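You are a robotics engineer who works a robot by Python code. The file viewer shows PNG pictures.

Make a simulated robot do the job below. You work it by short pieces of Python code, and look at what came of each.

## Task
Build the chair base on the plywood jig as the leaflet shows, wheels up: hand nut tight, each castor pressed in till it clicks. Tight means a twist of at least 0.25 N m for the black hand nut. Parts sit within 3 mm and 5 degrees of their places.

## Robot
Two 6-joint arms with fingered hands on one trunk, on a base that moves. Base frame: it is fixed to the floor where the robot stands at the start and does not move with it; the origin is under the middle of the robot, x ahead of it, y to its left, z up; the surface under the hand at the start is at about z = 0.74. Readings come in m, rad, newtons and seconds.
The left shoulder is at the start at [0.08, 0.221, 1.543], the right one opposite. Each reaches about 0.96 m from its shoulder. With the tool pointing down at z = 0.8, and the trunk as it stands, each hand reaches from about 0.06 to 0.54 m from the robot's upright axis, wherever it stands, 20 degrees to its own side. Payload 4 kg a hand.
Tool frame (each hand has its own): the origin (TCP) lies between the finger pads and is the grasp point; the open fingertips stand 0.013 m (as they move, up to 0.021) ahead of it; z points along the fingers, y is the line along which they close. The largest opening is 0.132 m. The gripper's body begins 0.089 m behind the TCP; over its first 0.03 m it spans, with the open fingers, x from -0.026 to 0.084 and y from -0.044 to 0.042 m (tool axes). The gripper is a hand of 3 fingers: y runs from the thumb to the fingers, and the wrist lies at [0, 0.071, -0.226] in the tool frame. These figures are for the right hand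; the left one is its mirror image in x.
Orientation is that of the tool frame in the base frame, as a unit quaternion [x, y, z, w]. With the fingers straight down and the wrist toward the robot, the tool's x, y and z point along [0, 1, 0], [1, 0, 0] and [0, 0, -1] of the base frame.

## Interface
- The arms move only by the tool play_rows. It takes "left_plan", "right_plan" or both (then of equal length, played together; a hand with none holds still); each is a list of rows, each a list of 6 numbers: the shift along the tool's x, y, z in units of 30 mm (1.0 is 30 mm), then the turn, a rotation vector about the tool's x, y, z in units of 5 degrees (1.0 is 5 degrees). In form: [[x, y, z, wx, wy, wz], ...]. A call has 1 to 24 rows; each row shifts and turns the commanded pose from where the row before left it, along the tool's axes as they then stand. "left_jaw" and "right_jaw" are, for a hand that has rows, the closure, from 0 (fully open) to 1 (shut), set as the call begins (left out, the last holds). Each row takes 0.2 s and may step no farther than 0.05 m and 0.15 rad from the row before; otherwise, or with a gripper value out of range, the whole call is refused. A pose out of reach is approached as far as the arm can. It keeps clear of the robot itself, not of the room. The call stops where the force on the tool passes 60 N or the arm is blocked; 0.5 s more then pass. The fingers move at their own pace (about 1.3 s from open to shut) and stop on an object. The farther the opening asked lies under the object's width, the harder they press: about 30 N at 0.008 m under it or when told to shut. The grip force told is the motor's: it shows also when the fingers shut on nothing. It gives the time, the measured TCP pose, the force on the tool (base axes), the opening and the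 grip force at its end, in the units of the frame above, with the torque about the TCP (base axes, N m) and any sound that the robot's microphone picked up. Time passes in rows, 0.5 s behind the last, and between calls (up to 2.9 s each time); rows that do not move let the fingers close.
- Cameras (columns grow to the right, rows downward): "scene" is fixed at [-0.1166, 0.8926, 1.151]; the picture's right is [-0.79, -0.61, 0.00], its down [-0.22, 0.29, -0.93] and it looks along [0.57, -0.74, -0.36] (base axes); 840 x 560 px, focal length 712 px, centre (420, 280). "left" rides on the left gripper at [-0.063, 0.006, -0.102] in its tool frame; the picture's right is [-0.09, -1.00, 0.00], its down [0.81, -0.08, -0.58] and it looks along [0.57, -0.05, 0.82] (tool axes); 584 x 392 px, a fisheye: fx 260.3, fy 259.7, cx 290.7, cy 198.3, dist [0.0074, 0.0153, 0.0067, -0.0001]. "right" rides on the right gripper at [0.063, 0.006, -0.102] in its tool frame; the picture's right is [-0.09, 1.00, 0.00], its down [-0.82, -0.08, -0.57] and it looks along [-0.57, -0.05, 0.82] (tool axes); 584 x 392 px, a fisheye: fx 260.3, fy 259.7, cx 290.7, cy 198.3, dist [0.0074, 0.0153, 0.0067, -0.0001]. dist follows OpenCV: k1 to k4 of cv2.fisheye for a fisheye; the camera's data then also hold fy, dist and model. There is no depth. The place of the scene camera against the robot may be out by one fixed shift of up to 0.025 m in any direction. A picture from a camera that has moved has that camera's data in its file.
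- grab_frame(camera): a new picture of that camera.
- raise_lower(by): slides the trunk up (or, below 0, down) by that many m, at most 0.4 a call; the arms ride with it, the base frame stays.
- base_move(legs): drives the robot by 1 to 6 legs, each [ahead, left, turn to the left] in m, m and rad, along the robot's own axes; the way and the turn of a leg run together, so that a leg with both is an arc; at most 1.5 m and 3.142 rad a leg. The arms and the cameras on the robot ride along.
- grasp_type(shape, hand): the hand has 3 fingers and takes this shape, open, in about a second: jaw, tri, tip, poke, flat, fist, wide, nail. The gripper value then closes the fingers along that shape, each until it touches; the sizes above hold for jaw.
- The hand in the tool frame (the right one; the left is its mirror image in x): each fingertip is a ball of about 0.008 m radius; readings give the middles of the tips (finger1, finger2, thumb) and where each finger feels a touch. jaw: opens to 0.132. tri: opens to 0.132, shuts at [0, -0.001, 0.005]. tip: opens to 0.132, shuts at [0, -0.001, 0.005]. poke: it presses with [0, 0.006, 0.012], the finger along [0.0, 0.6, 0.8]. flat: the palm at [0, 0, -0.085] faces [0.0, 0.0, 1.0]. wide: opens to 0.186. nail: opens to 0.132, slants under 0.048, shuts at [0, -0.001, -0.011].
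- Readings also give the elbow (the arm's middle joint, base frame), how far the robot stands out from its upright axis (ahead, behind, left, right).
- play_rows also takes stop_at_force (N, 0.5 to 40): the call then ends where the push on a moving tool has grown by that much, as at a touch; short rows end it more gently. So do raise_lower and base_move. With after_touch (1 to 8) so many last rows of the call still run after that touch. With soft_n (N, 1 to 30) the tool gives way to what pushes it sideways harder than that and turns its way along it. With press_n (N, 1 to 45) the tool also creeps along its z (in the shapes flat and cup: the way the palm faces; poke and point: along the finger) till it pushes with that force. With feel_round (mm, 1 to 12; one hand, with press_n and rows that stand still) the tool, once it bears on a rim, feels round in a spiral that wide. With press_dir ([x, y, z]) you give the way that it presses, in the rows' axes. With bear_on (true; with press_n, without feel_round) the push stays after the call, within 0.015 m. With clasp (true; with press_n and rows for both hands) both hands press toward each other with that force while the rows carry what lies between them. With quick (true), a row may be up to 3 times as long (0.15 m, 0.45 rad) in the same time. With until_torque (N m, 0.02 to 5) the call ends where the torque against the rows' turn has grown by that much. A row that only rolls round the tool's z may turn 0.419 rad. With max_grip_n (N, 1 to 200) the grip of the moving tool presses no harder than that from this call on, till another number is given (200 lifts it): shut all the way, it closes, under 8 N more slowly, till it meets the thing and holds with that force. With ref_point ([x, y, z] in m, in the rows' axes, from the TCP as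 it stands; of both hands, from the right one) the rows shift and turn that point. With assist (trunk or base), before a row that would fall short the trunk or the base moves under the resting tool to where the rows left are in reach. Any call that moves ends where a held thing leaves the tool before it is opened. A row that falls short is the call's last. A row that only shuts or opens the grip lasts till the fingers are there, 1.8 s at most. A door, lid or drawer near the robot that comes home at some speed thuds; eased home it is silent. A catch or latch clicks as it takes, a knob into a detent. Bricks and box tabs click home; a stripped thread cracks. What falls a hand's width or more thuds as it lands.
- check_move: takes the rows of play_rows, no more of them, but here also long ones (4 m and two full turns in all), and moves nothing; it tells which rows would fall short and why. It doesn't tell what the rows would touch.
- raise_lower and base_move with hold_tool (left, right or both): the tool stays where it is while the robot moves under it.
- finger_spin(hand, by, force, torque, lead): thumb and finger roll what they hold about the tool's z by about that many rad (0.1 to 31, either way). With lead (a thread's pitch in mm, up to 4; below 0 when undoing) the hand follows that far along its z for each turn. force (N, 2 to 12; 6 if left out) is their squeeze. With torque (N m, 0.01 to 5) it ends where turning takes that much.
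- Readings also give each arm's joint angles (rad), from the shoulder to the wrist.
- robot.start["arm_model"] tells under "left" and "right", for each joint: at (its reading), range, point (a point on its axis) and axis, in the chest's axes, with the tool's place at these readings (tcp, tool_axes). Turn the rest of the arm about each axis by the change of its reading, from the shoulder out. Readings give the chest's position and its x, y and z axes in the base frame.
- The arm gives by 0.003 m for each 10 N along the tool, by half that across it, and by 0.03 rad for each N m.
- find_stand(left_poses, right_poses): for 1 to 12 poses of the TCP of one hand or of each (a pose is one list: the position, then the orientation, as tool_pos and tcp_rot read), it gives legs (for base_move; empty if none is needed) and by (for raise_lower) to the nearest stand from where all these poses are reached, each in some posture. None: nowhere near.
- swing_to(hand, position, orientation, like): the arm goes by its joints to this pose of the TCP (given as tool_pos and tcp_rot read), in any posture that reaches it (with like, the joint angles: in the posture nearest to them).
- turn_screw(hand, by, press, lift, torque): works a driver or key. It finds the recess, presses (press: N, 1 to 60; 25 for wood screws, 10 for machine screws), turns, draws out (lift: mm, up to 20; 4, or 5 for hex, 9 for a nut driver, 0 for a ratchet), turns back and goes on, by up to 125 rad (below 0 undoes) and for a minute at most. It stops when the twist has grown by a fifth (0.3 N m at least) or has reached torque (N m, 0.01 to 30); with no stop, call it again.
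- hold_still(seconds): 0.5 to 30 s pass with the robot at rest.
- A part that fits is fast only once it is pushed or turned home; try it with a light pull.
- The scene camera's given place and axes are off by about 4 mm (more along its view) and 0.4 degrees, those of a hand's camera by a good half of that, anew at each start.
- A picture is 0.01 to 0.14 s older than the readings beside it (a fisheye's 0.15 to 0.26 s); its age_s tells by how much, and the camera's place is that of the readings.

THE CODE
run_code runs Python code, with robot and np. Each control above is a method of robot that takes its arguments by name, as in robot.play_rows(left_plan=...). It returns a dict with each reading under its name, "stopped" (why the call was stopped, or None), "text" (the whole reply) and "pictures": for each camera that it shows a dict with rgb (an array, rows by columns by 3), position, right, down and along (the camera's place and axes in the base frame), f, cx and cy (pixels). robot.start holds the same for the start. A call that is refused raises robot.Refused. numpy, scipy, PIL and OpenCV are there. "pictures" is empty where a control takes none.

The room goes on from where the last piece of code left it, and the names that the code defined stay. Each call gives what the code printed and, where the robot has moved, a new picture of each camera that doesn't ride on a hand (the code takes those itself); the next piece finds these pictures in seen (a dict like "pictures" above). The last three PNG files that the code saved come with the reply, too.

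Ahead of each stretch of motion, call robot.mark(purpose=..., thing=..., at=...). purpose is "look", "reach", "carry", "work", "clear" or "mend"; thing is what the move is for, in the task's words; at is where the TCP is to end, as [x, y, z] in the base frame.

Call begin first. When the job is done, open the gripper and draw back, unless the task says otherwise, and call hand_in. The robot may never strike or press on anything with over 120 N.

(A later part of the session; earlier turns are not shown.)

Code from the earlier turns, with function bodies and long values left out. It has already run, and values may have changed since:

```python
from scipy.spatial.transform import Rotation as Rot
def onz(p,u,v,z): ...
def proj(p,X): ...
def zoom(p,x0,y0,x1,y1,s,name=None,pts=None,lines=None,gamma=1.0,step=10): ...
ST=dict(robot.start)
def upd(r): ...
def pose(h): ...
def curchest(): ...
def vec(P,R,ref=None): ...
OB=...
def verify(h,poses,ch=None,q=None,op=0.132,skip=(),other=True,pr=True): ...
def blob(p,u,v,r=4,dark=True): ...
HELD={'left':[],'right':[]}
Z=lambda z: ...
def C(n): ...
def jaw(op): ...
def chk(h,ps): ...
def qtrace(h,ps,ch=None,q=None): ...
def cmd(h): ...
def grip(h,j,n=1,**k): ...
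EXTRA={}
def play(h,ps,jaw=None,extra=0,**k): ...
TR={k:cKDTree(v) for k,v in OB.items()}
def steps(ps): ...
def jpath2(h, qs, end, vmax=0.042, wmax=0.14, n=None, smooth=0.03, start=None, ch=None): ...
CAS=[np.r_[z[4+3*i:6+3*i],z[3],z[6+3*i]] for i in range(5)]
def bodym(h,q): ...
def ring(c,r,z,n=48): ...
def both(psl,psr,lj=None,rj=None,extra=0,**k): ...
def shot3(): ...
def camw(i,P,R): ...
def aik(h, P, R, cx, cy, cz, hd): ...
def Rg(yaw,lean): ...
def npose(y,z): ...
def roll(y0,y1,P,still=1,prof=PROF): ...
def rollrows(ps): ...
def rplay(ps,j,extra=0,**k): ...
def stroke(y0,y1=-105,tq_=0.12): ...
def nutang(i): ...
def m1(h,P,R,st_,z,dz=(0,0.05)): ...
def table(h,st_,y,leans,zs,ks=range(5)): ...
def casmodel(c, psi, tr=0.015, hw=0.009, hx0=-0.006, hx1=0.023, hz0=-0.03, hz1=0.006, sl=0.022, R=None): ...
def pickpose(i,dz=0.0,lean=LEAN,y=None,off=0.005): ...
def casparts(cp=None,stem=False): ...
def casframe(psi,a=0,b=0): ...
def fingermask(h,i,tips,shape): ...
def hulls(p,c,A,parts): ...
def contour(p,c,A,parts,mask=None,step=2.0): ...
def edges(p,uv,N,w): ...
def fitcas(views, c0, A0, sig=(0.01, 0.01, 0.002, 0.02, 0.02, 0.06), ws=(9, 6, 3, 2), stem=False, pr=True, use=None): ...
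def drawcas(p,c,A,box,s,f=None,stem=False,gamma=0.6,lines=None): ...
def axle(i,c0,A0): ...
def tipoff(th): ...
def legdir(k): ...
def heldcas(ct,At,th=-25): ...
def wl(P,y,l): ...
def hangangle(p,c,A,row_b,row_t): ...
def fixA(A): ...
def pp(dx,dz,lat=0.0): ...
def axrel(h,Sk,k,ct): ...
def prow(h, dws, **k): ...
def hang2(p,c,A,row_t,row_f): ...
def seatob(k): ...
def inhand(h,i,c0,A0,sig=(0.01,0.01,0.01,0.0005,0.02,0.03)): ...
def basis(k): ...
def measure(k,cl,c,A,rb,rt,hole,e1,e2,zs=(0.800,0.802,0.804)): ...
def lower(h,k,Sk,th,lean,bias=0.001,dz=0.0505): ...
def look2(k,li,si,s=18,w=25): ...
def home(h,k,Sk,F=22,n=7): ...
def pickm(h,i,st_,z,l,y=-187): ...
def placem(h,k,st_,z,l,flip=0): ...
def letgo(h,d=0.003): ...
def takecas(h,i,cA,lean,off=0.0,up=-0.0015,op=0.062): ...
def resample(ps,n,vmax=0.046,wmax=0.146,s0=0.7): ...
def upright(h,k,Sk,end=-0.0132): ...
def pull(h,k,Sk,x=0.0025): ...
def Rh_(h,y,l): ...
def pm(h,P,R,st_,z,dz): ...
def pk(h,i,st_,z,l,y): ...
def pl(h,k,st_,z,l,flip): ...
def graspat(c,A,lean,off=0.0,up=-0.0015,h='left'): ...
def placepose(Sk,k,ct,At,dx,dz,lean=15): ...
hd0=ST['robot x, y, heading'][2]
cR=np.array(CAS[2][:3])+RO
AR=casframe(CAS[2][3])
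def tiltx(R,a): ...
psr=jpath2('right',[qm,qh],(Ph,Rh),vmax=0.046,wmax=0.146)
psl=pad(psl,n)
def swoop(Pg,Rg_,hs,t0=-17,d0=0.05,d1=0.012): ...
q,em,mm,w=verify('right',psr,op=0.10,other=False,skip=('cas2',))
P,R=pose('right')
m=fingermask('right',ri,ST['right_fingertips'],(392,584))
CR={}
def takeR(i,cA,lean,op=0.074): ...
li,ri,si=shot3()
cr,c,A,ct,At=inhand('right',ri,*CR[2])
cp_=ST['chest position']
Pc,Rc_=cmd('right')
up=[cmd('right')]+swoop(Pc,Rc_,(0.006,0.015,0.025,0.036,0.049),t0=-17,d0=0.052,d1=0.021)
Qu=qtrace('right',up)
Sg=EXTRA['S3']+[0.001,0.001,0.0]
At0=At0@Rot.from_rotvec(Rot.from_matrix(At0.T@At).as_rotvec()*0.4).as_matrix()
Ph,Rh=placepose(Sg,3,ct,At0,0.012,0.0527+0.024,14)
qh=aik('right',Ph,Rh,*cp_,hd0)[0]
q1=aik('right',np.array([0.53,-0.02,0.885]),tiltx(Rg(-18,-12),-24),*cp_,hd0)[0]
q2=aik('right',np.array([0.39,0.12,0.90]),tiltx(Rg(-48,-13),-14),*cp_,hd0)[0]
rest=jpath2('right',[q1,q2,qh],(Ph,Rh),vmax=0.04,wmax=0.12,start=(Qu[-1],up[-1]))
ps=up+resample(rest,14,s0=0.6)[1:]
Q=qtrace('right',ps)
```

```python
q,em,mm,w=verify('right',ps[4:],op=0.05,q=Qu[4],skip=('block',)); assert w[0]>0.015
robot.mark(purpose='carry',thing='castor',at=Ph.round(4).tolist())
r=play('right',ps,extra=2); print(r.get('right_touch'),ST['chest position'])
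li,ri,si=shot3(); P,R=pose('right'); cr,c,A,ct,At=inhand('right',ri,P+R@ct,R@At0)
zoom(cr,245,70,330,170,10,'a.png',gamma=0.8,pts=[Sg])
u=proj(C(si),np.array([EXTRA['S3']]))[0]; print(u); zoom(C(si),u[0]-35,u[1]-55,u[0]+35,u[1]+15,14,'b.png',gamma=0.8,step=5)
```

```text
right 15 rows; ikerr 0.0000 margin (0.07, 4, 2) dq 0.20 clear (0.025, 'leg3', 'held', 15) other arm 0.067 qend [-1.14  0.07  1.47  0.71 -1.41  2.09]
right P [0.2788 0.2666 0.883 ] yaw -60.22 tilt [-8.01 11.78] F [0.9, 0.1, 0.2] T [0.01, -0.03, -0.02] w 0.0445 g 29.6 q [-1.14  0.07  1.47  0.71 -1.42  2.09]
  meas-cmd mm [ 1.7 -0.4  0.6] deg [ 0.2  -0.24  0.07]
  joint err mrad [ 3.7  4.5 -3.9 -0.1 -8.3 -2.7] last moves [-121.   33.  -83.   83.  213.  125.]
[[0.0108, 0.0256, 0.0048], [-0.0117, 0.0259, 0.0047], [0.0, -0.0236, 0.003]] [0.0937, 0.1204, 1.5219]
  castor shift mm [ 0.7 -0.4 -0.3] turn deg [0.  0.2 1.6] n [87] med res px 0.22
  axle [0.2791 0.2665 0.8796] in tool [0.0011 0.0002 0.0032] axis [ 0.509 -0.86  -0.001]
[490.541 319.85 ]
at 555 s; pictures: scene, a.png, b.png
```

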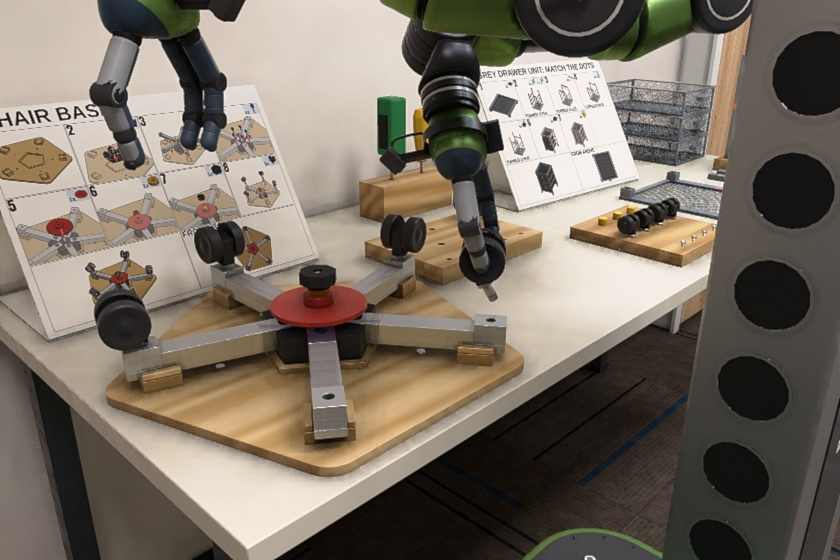

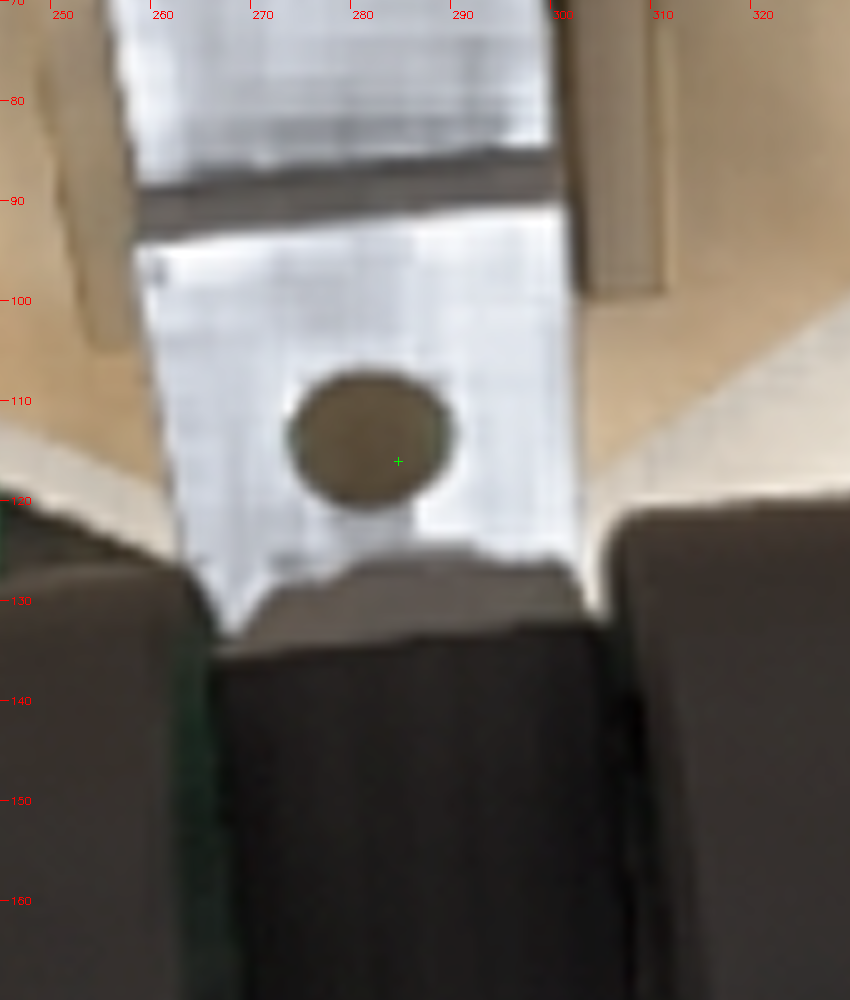

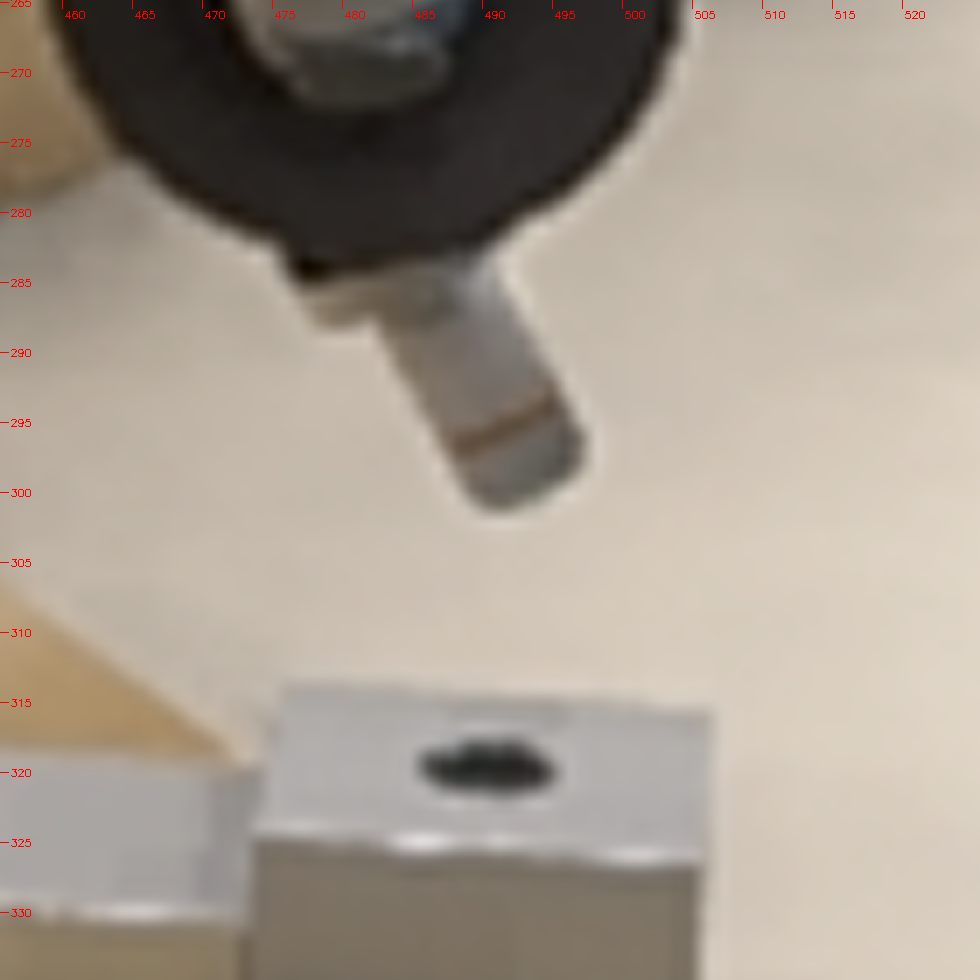

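```python
hp=blob(cr,282.1,113.8,r=11); print(hp, legdir(3)+90-360)
th=measure(3,cr,c,A,126.9,133.9,hp,(258.5,94.3),(301.8,90.3))
Sm=onz(C(si),490.3,319.7,0.8027); Sk=onz(cr,*hp,0.803); off=Sm-Sk; print(off.round(4))
A2=A@Rot.from_euler('x',th,degrees=True).as_matrix()
drawcas(C(si),c+off,A2,(450,225,520,335),9,'b.png',stem=True,gamma=0.7,lines=[ring(Sm,0.006,Sm[2])])
```

```text
(np.float64(282.0), np.float64(114.6)) -61.18000000000001
hang -28.5 [0.6 1.2]
0.8 [0.2652 0.2631 0.8   ] W 0.0299 edge dir -61.5 axle-S [0.0038 0.0138 0.0796] tip-S [0.0042 0.0003 0.0295]
0.802 [0.2663 0.2637 0.802 ] W 0.0296 edge dir -61.5 axle-S [0.0037 0.0126 0.0776] tip-S [ 0.0041 -0.0009  0.0275]
0.804 [0.2674 0.2642 0.804 ] W 0.0292 edge dir -61.5 axle-S [0.0036 0.0114 0.0756] tip-S [ 0.004  -0.0021  0.0255]
[-0.0011 -0.0036 -0.0003]
at 555 s; pictures: b.png
```

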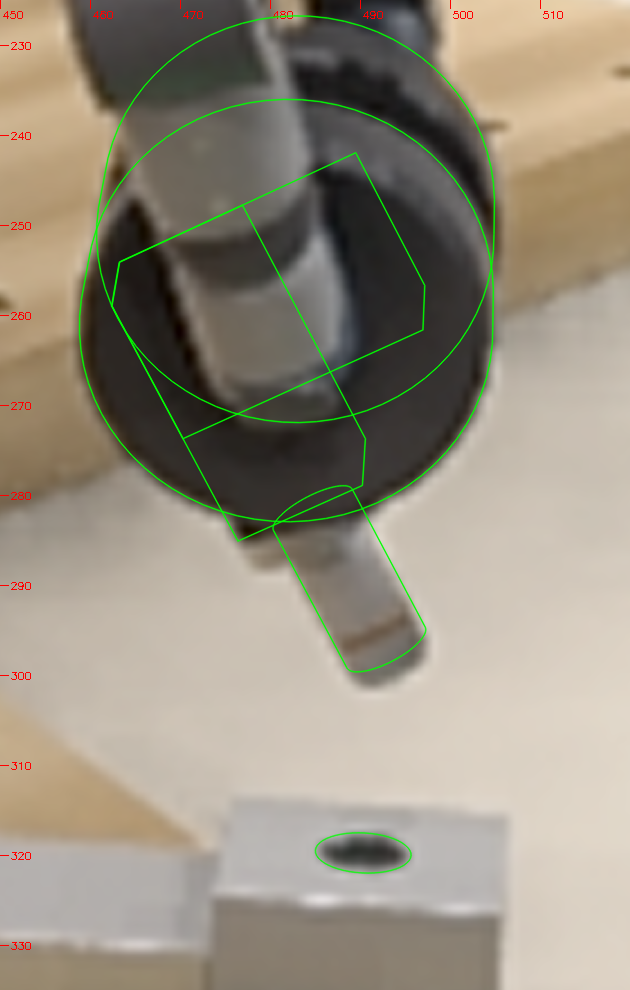

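```python
Sk=onz(cr,*hp,0.803)+basis(3)@np.array([0,0.0015,0]); Sk[2]=0.8035
dx=lower('right',3,Sk,th,14,bias=0.0016)
li,ri,si=shot3(); look2(3,ri,si,w=28)
```

```text
dx 0.0137 turn [-0.2 -0.1 -1.6]
every row is in reach
STOPPED stopped in row 7 (right hand): the force on the tool changed by as much as was asked; the commanded pose now lies on the row's line, as far along as the tool got
  >> stopped in row 7 (right hand): the force on the tool changed by as much as was asked; the commanded pose now lies on the row's line, as far along as the tool got
right P [0.2804 0.2709 0.8591] yaw -62.12 tilt [-7.59 11.97] F [-0.1, -0.1, -1.0] T [0.02, 0.05, -0.02] w 0.0444 g 29.9 q [-1.14  0.09  1.38  0.71 -1.34  2.07]
[0.0007 0.014  0.0522]
at 557 s; pictures: scene, a.png, b.png
```

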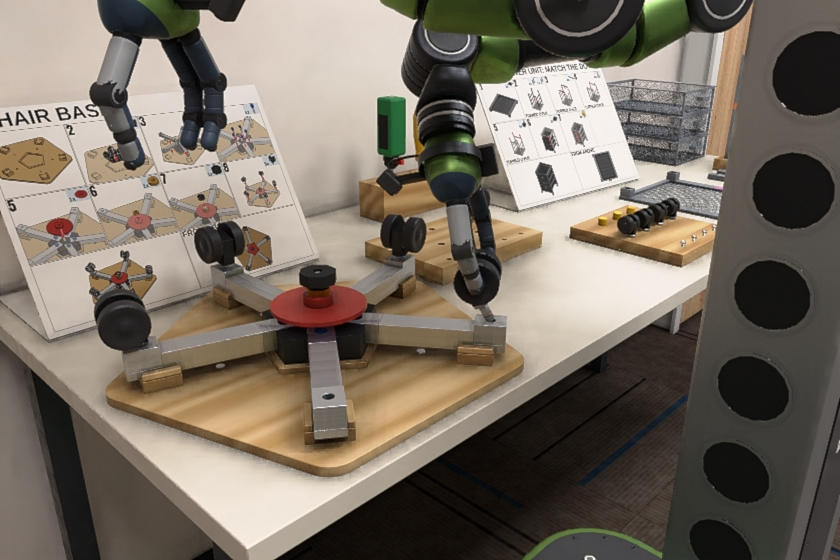

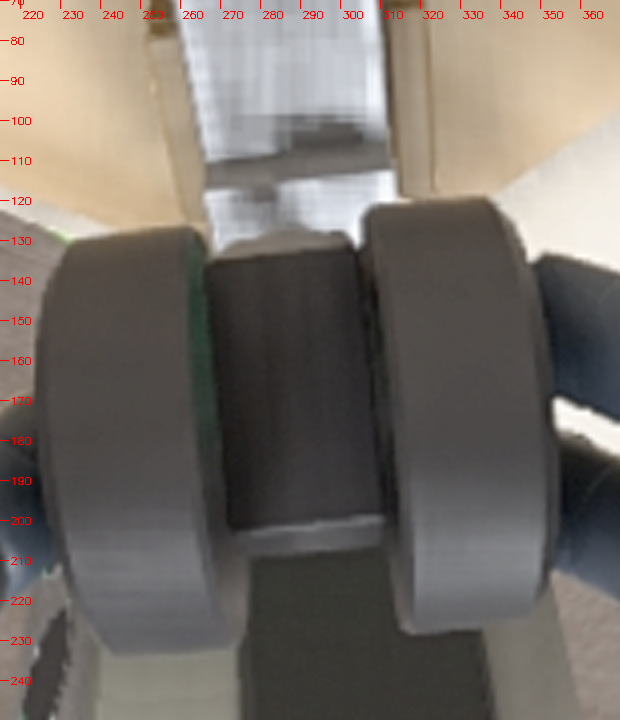

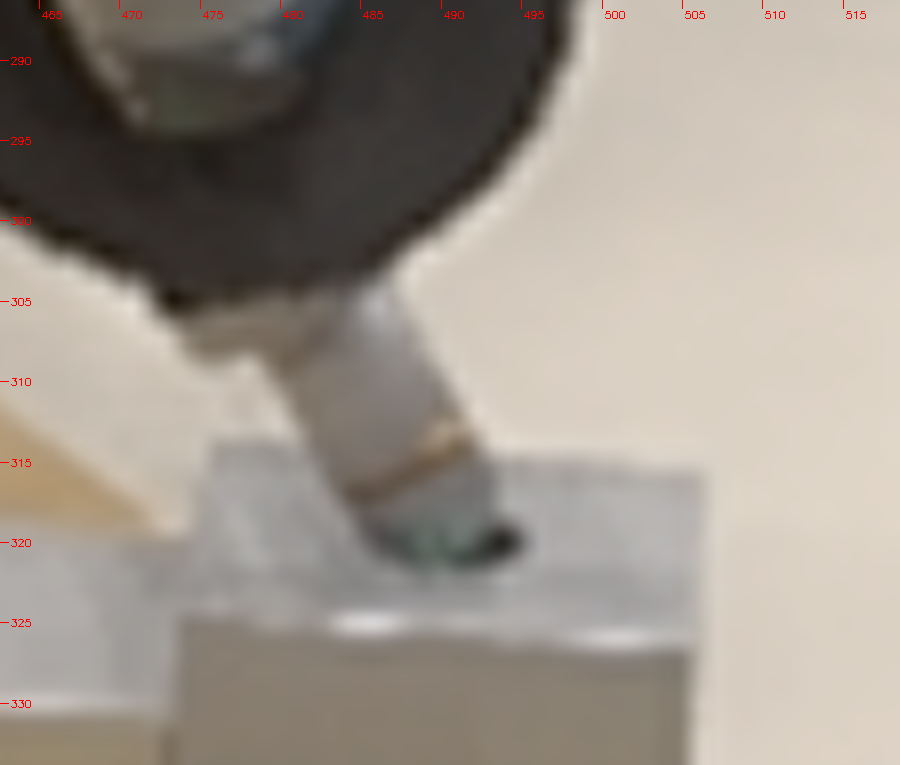

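```python
a=upright('right',3,Sk)
if a[2]<0.047:
    r=home('right',3,Sk)
li,ri,si=shot3(); look2(3,ri,si,w=28)
```

```text
travel [-0.0006 -0.0276  0.    ]
right P [0.256  0.2593 0.8591] yaw -62.01 tilt [-7.6  11.96] F [-0.8, -0.5, 3.0] T [0.0, 0.0, -0.02] w 0.0444 g 30.1 q [-1.18  0.03  1.45  0.71 -1.32  2.1 ]
[-0.0009 -0.013   0.0522] [-0.5, -0.35, 0.49] None
at 561 s; pictures: scene, a.png, b.png
```

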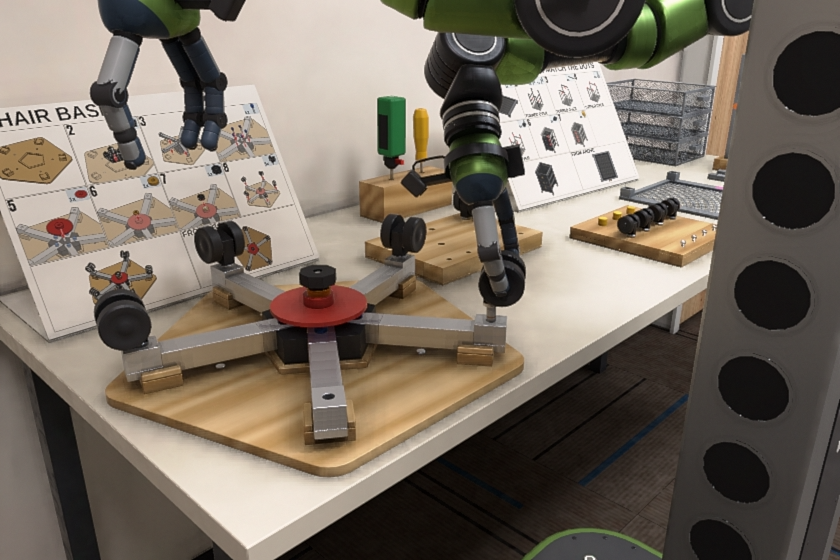

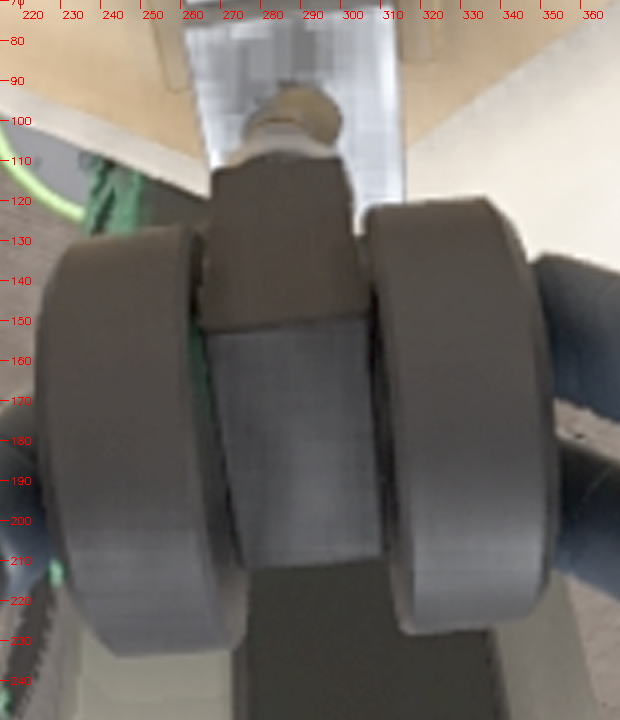

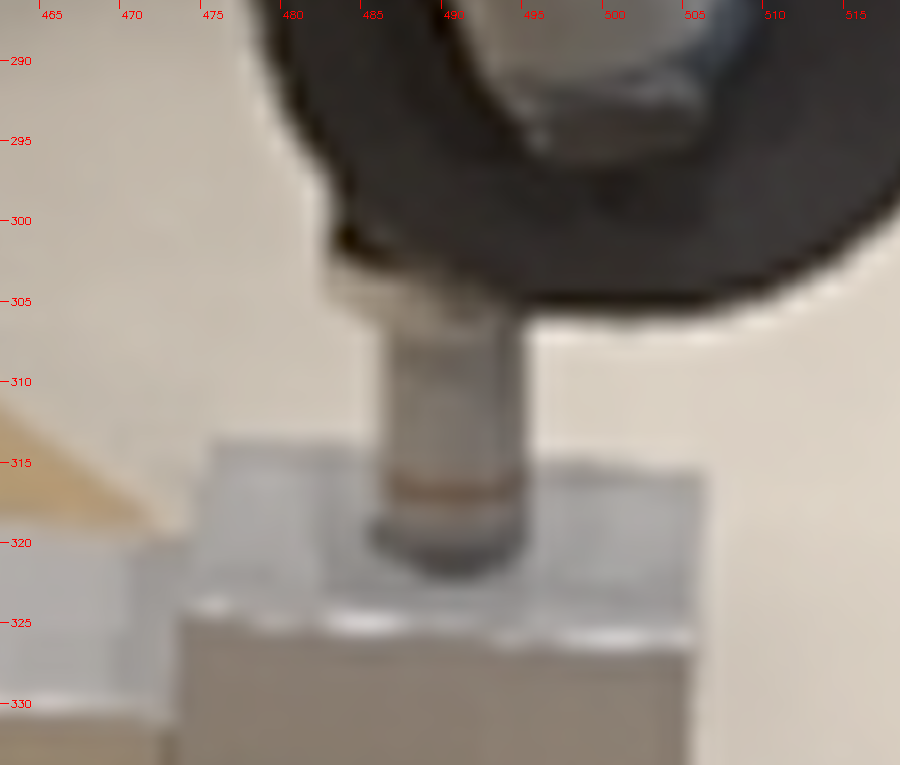

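```python
P,R=pose('right'); cr,c,A,ct2,At2=inhand('right',ri,P+R@ct,R@At)
zoom(cr,255,65,320,125,15,'a.png',gamma=0.9,step=5,lines=[ring(Sk-basis(3)@np.array([0,0.0015,0]),0.006,0.803)])
B=basis(3); print('axle-S',(B.T@(c-Sk)).round(4))
for t in(0,-2): print('tip px',proj(cr,c+A@tipoff(t)).round(1))
```

```text
castor shift mm [-0.   0.1  0.1] turn deg [ 0.  -0.1 -0. ] n [83] med res px 0.23
  axle [0.2563 0.2593 0.8558] in tool [0.0011 0.0001 0.0031] axis [ 0.482 -0.876  0.001]
axle-S [-0.001  -0.0129  0.0523]
tip px [[284.4 102.2]]
tip px [[284.8 104.5]]
at 561 s; pictures: a.png
```

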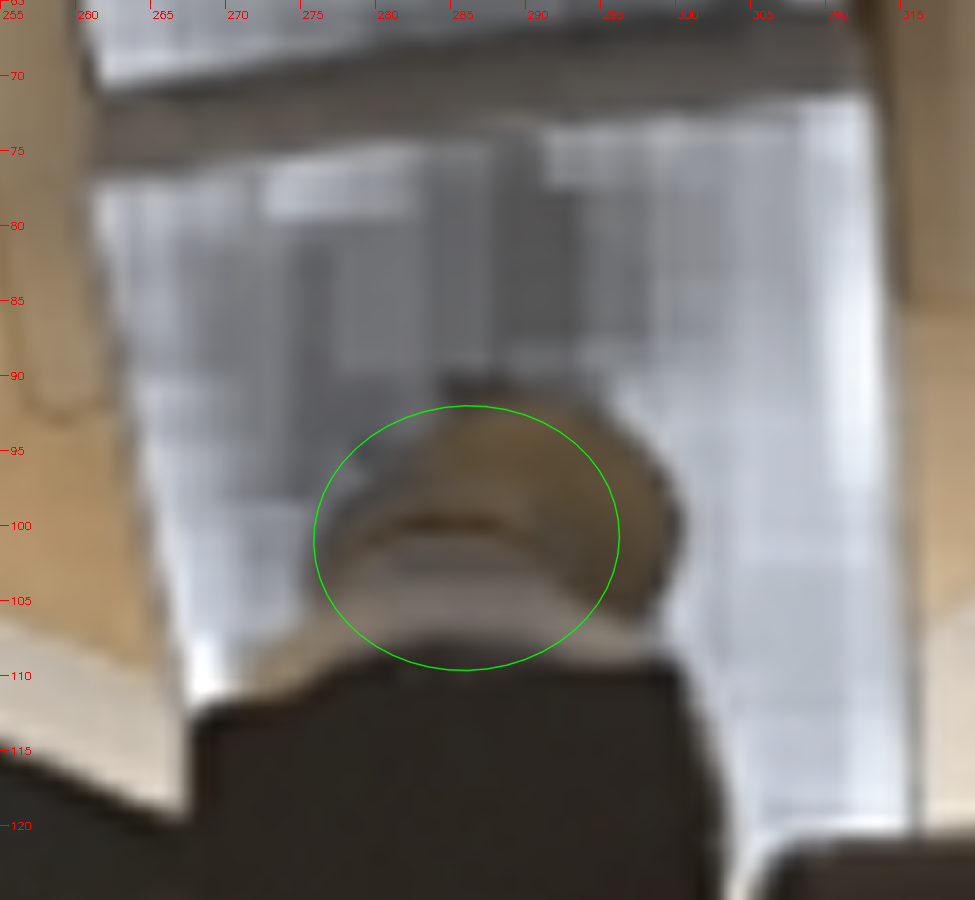

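```python
Sk=Sk+B@np.array([0.0025,0.0005,0])
d=B@np.array([0.0038,0.0008,0])
robot.mark(purpose='work',thing='castor stem into its socket',at=(P+d+Z(-0.006)).round(4).tolist())
r=prow('right',[d/4]*4+[np.zeros(3)]*5,press_n=2.5); a=axrel('right',Sk,3,ct); print(a,B.T@r['right_mean force'])
li,ri,si=shot3(); look2(3,ri,si,w=28)
```

```text
right P [0.259  0.2572 0.8546] yaw -62.01 tilt [-7.6  11.96] F [0.5, 0.2, -1.0] T [-0.02, -0.02, 0.02] w 0.0444 g 30.0 q [-1.17  0.03  1.44  0.71 -1.32  2.09]
[-0.0001 -0.0119  0.0477] [-0.1152  0.1433 -1.08  ]
at 563 s; pictures: scene, a.png, b.png
```

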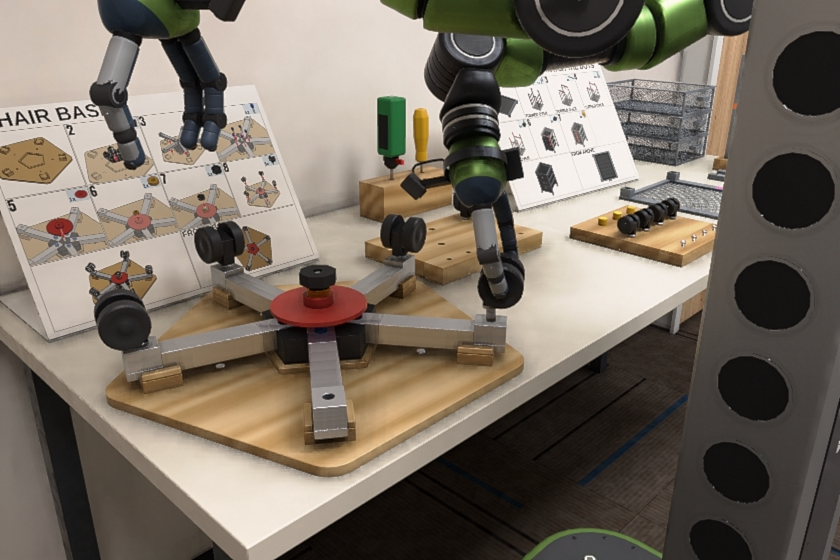

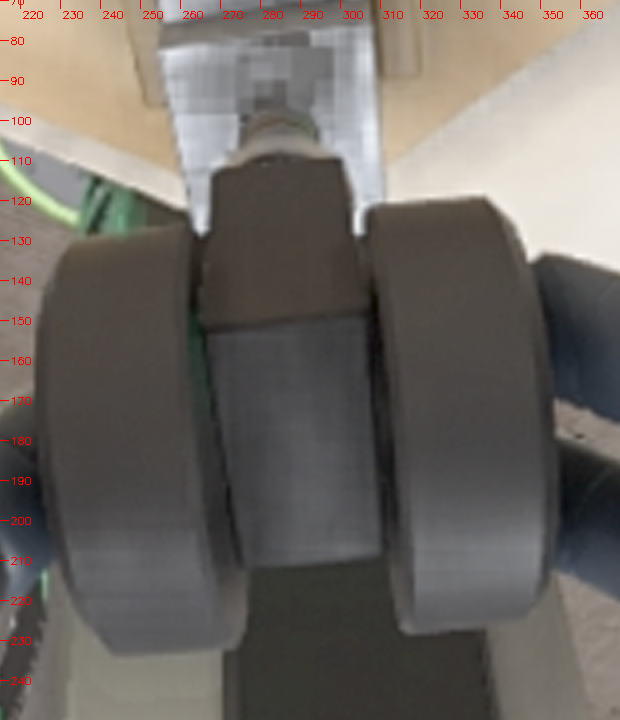

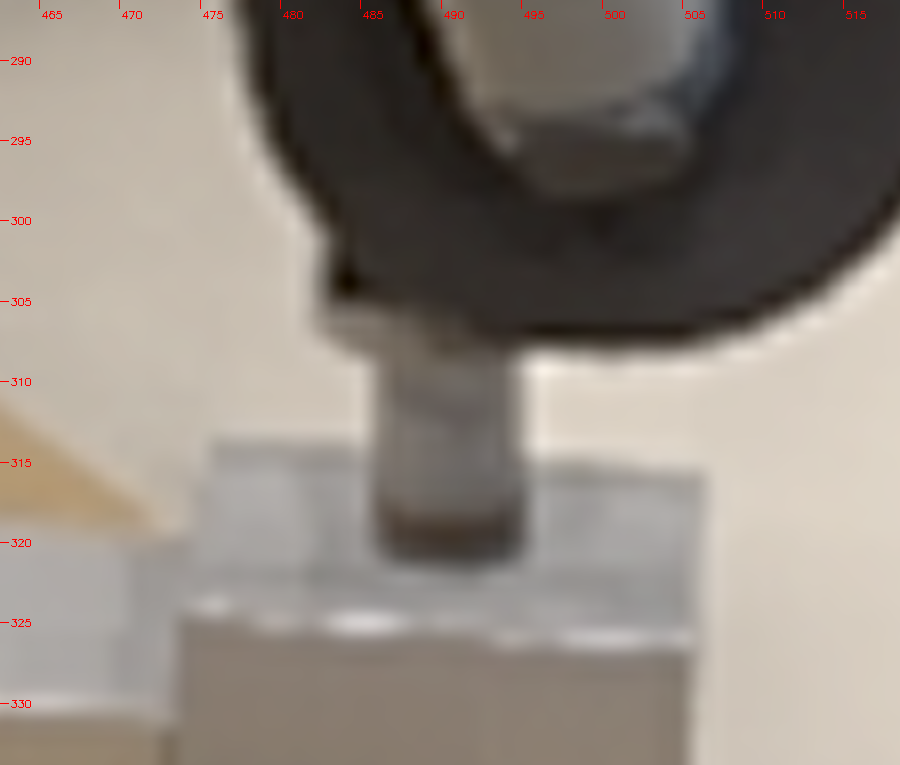

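```python
P,R=pose('right'); robot.mark(purpose='work',thing='press castor in till it clicks',at=(P+Z(-0.018)).round(4).tolist())
r=prow('right',[B@np.array([0,-0.0016,0])]+[np.zeros(3)]*8,press_n=22); print(axrel('right',Sk,3,ct),r['right_mean force'],r['stopped'],r.get('heard'))
li,ri,si=shot3(); look2(3,ri,si,w=28)
```

```text
>> heard: snap
right P [0.256  0.2568 0.8361] yaw -62.01 tilt [-7.6  11.96] F [-3.9, -2.6, 20.6] T [-0.13, 0.02, 0.02] w 0.0458 g 29.7 q [-1.17  0.04  1.37  0.72 -1.27  2.05]
[-0.0012 -0.0147  0.0292] [-2.38, -2.49, 12.72] None snap
at 565 s; pictures: scene, a.png, b.png
```

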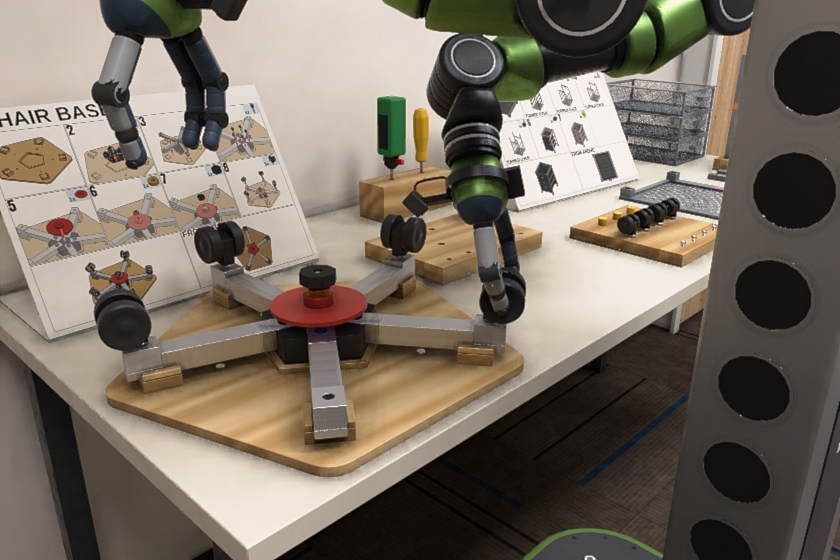

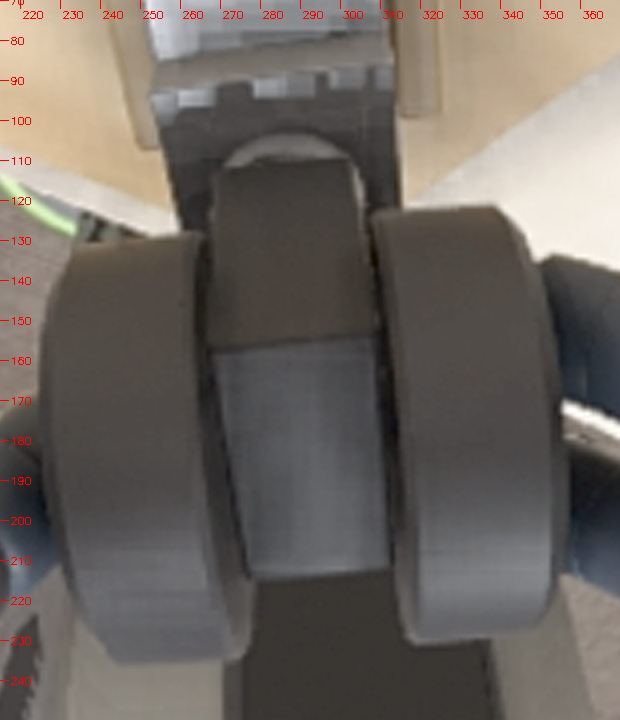

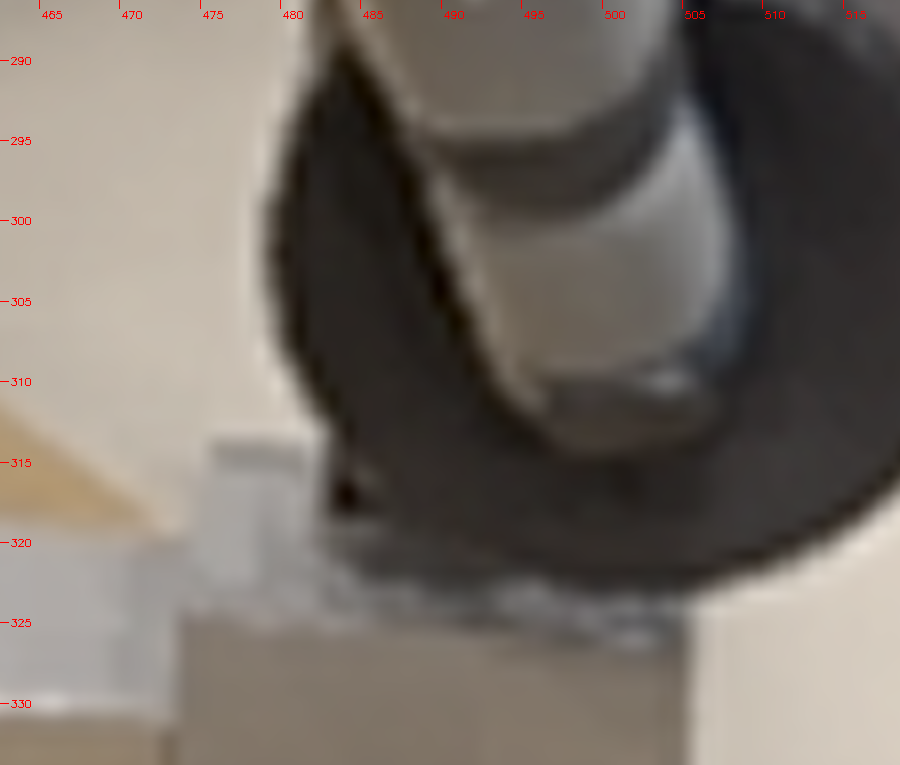

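```python
def pull(h,k,Sk,x=0.0022):
    P,R=pose(h); Pc,Rc_=cmd(h); F=ST[h+'_force'][2]; print('cmd-meas',(Pc-P).round(4),'F',F)
    d=np.clip(P[2]-Pc[2]+x,0.006,0.0145); dv=np.r_[(P-Pc)[:2]*0.5,d]
    robot.mark(purpose='work',thing='light pull on the castor',at=(P+Z(0.001)).round(4).tolist())
    r=prow(h,[dv*f for f in(0.4,0.35,0.25)]+[np.zeros(3)]*3); print('rise',round(d,4),axrel(h,Sk,k,ct),r[h+'_mean force'],r['stopped'],r.get('heard')); return r
r=pull('right',3,Sk); seatob(3)
li,ri,si=shot3(); look2(3,ri,si,w=28)
```

```text
cmd-meas [ 0.0017 -0.0009 -0.0081] F 20.6
right P [0.256  0.2564 0.8365] yaw -62.24 tilt [-7.8  11.92] F [1.2, -0.4, -3.9] T [-0.09, -0.04, 0.03] w 0.0455 g 30.0 q [-1.17  0.03  1.39  0.72 -1.28  2.06]
rise 0.0103 [-0.0009 -0.0149  0.0296] [-0.21, -0.15, -3.75] None None
at 566 s; pictures: scene, a.png, b.png
```

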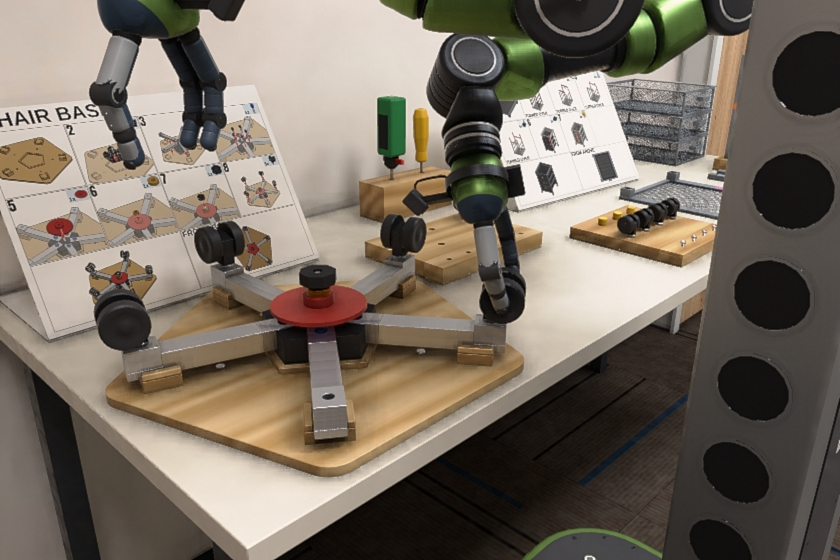

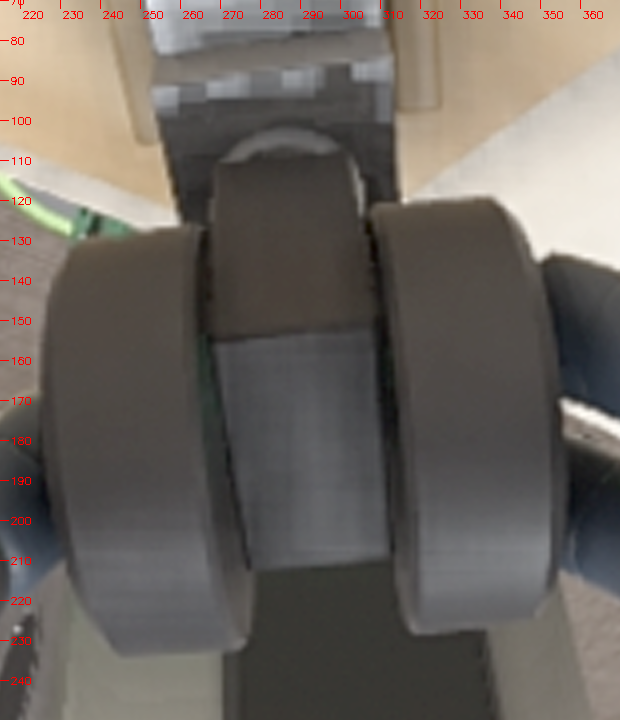

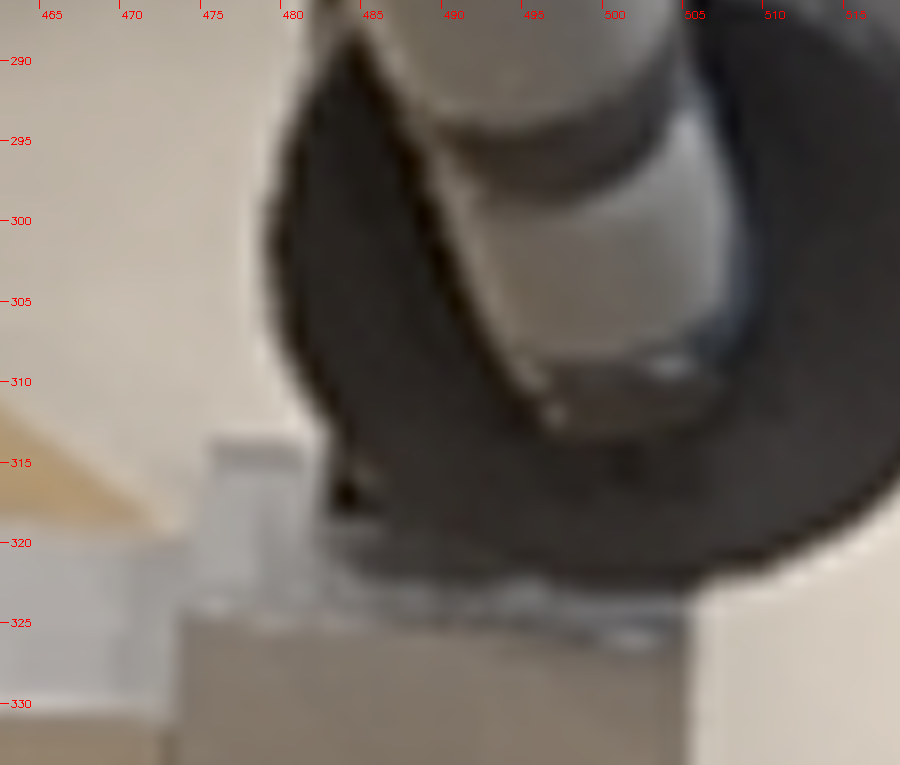

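```python
for v in(0.17,0.19,0.21):
    for hd in(30,35,40,45,50):
        print(v,hd,[[round(pl('right',2,(0.08,v,hd),z,-l,180)[1],2) for l in(15,20)] for z in(1.52,1.535,1.58)],pl('right',2,(0.08,v,hd),1.535,-15,180)[0].round(2))
for zc in(1.52,1.53,1.535,1.54):
    Pg,Rg_=graspat(*CR[4],15,h='right'); print(zc,[aik('right',*p,cp_[0],cp_[1],zc,hd0)[0][[2,4]].round(2).tolist() for p in swoop(Pg,Rg_,(0,0.015,0.025,0.036,0.049),t0=-17,d0=0.052,d1=0.021)])
```

```text
0.17 30 [[-0.06, 0.03], [-0.1, -0.01], [-0.17, -0.18]] [-1.06  0.12  1.22 -0.39 -0.66 -2.17]
0.17 35 [[0.08, 0.16], [0.04, 0.13], [-0.12, -0.04]] [-1.01  0.07  1.27 -0.42 -0.68 -2.13]
0.17 40 [[0.21, 0.29], [0.17, 0.26], [0.02, 0.11]] [-0.95  0.03  1.33 -0.44 -0.7  -2.09]
0.17 45 [[0.33, 0.42], [0.3, 0.38], [0.17, 0.25]] [-0.9  -0.02  1.38 -0.46 -0.72 -2.05]
0.17 50 [[0.46, 0.44], [0.43, 0.4], [0.3, 0.27]] [-0.84 -0.07  1.43 -0.48 -0.74 -2.01]
0.19 30 [[0.1, 0.18], [0.06, 0.14], [-0.1, -0.02]] [-1.06  0.06  1.29 -0.39 -0.67 -2.17]
0.19 35 [[0.22, 0.31], [0.19, 0.27], [0.04, 0.12]] [-1.01  0.02  1.34 -0.41 -0.69 -2.13]
0.19 40 [[0.34, 0.42], [0.31, 0.37], [0.17, 0.24]] [-0.96 -0.03  1.39 -0.44 -0.71 -2.08]
0.19 45 [[0.46, 0.43], [0.43, 0.39], [0.3, 0.26]] [-0.9  -0.08  1.44 -0.46 -0.73 -2.04]
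0.19 50 [[0.53, 0.44], [0.49, 0.4], [0.37, 0.27]] [-0.85 -0.12  1.48 -0.49 -0.74 -2.  ]
0.21 30 [[0.25, 0.33], [0.21, 0.29], [0.06, 0.14]] [-1.07  0.    1.35 -0.38 -0.68 -2.18]
0.21 35 [[0.37, 0.41], [0.33, 0.36], [0.19, 0.23]] [-1.02 -0.04  1.4  -0.41 -0.7  -2.13]
0.21 40 [[0.48, 0.42], [0.45, 0.38], [0.32, 0.24]] [-0.96 -0.08  1.44 -0.44 -0.72 -2.08]
0.21 45 [[0.52, 0.43], [0.48, 0.39], [0.36, 0.26]] [-0.91 -0.13  1.49 -0.47 -0.73 -2.03]
0.21 50 [[0.53, 0.44], [0.5, 0.4], [0.38, 0.27]] [-0.86 -0.17  1.53 -0.5  -0.75 -1.99]
1.52 [[0.7, -1.88], [0.81, -1.95], [0.93, -1.98], [1.13, -1.98], [1.31, -1.94]]
1.53 [[0.61, -1.82], [0.74, -1.9], [0.88, -1.94], [1.09, -1.94], [1.27, -1.91]]
1.535 [[0.55, -1.79], [0.7, -1.88], [0.85, -1.92], [1.06, -1.93], [1.25, -1.89]]
1.54 [[0.49, -1.75], [0.65, -1.85], [0.81, -1.9], [1.04, -1.91], [1.23, -1.88]]
at 566 s; pictures: none, as the robot has not moved
```

```python
r=letgo('right',d=0.0015); ch=curchest(); cp_=ST['chest position']
def swoop2(Pg,Rg_,hs): return swoop(Pg,Rg_,hs,t0=-21,d0=0.05,d1=0.008)
Pg,Rg_=graspat(*CR[4],15,h='right'); Ph,Rh=swoop2(Pg,Rg_,[0.052])[0]
qh=aik('right',Ph,Rh,*cp_,hd0)[0]; print(qh.round(2))
Pc,Rc_=cmd('right'); up=[cmd('right')]+[(Pc+Z(d),Rc_) for d in(0.008,0.024,0.045)]; Qu=qtrace('right',up)
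q2=aik('right',np.array([0.37,0.11,0.905]),tiltx(Rg(-48,-13),-14),*cp_,hd0)[0]; q1=aik('right',np.array([0.52,-0.09,0.885]),tiltx(Rg(-16,-14),-27),*cp_,hd0)[0]; print(q2.round(2),q1.round(2))
rest=jpath2('right',[q2,q1,qh],(Ph,Rh),vmax=0.04,wmax=0.12,start=(Qu[-1],up[-1]))
ps=up+resample(rest,15,s0=0.6)[1:]
steps(ps); verify('right',ps[3:],op=0.074,q=Qu[3]); ok=chk('right',ps)
Q=qtrace('right',ps); print(np.c_[np.array([p[0] for p in ps]),Q,[bodym('right',q) for q in Q]].round(2))
dn=swoop2(Pg,Rg_,(0.045,0.035,0.023,0.012,0.004,0)); verify('right',[ps[-1]]+dn,op=0.074,q=qh); chk('right',ps+dn)
```

```text
right P [0.256  0.2564 0.8365] yaw -62.24 tilt [-7.8  11.92] F [-0.3, 0.0, -3.8] T [-0.11, -0.08, 0.02] w 0.0455 g 30.0 q [-1.17  0.03  1.38  0.72 -1.27  2.06]
[-0.3, 0.0, -3.8]
right P [0.2552 0.2566 0.8366] yaw -62.12 tilt [-7.48 12.  ] F [0.4, 0.5, -0.2] T [-0.03, 0.01, -0.02] w 0.0652 g 0.0 q [-1.17  0.03  1.39  0.72 -1.27  2.06]
  tips [[0.0111, 0.041, 0.0048], [-0.0125, 0.0398, 0.0048], [-0.0003, -0.0415, 0.0037]] touch None
[-0.16  0.08  1.41 -0.2  -1.85  0.19]
[-0.84 -0.05  1.7   0.48 -1.85  1.7 ] [-0.34 -0.05  1.64 -0.1  -1.9   0.52]
cost 11.4 rows 13.7
max step 0.038 m 0.120 rad
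right 15 rows; ikerr 0.0000 margin (0.11, 4, 10) dq 0.21 clear (0.009, 'cas4', 'thumb', 15) other arm 0.068 qend [-0.17  0.09  1.39 -0.2  -1.85  0.2 ]
every row is in reach
[[ 0.26  0.26  0.84 -1.17  0.04  1.37  0.72 -1.28  2.05  0.02]
 [ 0.26  0.26  0.84 -1.17  0.03  1.41  0.72 -1.29  2.07  0.03]
 [ 0.26  0.26  0.86 -1.17  0.02  1.46  0.71 -1.33  2.1   0.03]
 [ 0.26  0.26  0.88 -1.17  0.01  1.54  0.7  -1.38  2.14  0.03]
 [ 0.27  0.24  0.89 -1.13  0.    1.56  0.68 -1.45  2.1   0.04]
 [ 0.29  0.21  0.89 -1.07 -0.01  1.6   0.64 -1.57  2.03  0.04]
 [ 0.31  0.18  0.9  -1.   -0.02  1.64  0.6  -1.68  1.95  0.05]
 [ 0.33  0.14  0.9  -0.94 -0.03  1.67  0.55 -1.77  1.85  0.05]
 [ 0.36  0.12  0.9  -0.86 -0.04  1.69  0.49 -1.84  1.74  0.05]
 [ 0.39  0.09  0.9  -0.79 -0.04  1.69  0.43 -1.86  1.61  0.06]
 [ 0.42  0.07  0.9  -0.73 -0.04  1.69  0.35 -1.87  1.47  0.06]
 [ 0.45  0.04  0.9  -0.66 -0.04  1.68  0.27 -1.88  1.31  0.06]
 [ 0.47  0.01  0.9  -0.59 -0.04  1.67  0.18 -1.89  1.13  0.06]
 [ 0.49 -0.02  0.89 -0.52 -0.04  1.66  0.09 -1.89  0.94  0.06]
 [ 0.51 -0.05  0.89 -0.44 -0.04  1.65 -0.01 -1.9   0.74  0.06]
 [ 0.52 -0.09  0.88 -0.35 -0.04  1.62 -0.1  -1.9   0.53  0.06]
 [ 0.54 -0.12  0.87 -0.26  0.    1.54 -0.16 -1.88  0.35  0.06]
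 [ 0.56 -0.14  0.86 -0.2   0.06  1.44 -0.19 -1.86  0.24  0.06]
 [ 0.56 -0.15  0.86 -0.17  0.09  1.39 -0.2  -1.85  0.2   0.06]]
right 6 rows; ikerr 0.0000 margin (0.08, 4, 3) dq 0.21 clear (0.008, 'cas4', 'thumb', 1) other arm 0.305 qend [-0.14  0.48  0.64 -0.11 -1.85  0.25]
every row is in reach
at 568 s; pictures: scene
```

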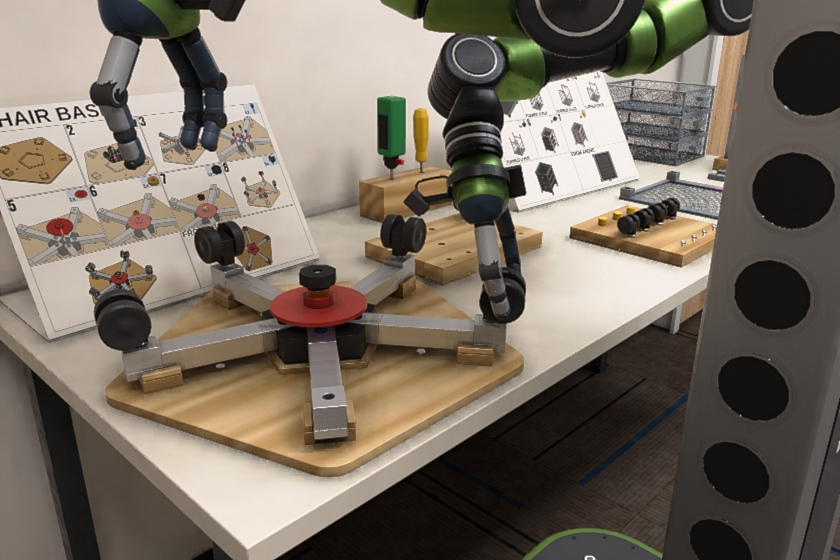

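```python
q,em,mm,w=verify('right',ps[3:],op=0.074,q=Qu[3],skip=('cas4',)); assert w[0]>0.01
robot.mark(purpose='reach',thing='castor',at=Ph.round(4).tolist())
r=play('right',ps,jaw=jaw(0.074),extra=2); print(r.get('right_touch'))
li,ri,si=shot3(); P,R=pose('right'); cr=camw(ri,P,R); m=fingermask('right',ri,ST['right_fingertips'],(392,584))
CR[4]=fitcas([(cr,m)],*CR[4],sig=(0.01,0.01,0.001,0.004,0.004,0.03),use=(0,1)); print(CR[4][0].round(4))
drawcas(cr,*CR[4],(170,30,410,250),4,'a.png')
```

```text
right 15 rows; ikerr 0.0000 margin (0.11, 4, 10) dq 0.21 clear (0.013, 'seat3', 'thumb', 1) other arm 0.068 qend [-0.17  0.09  1.39 -0.2  -1.85  0.2 ]
right P [ 0.5639 -0.1495  0.8583] yaw -4.16 tilt [-16.85 -20.25] F [0.3, 0.2, -0.2] T [0.0, -0.02, 0.01] w 0.074 g 0.0 q [-0.18  0.08  1.41 -0.2  -1.85  0.2 ]
  meas-cmd mm [-0.4 -0.1  0.1] deg [-0.08  0.01  0.09]
  joint err mrad [ 0.6 -0.3  0.9  0.9 -1.8  0.4] last moves [ 180.  134. -228. -101.   53. -333.]
None
  castor shift mm [-0.5  0.6 -1.3] turn deg [-0.   0.  -0.2] n [148] med res px 0.23
[ 0.5632 -0.1499  0.802 ]
at 572 s; pictures: scene, a.png
```

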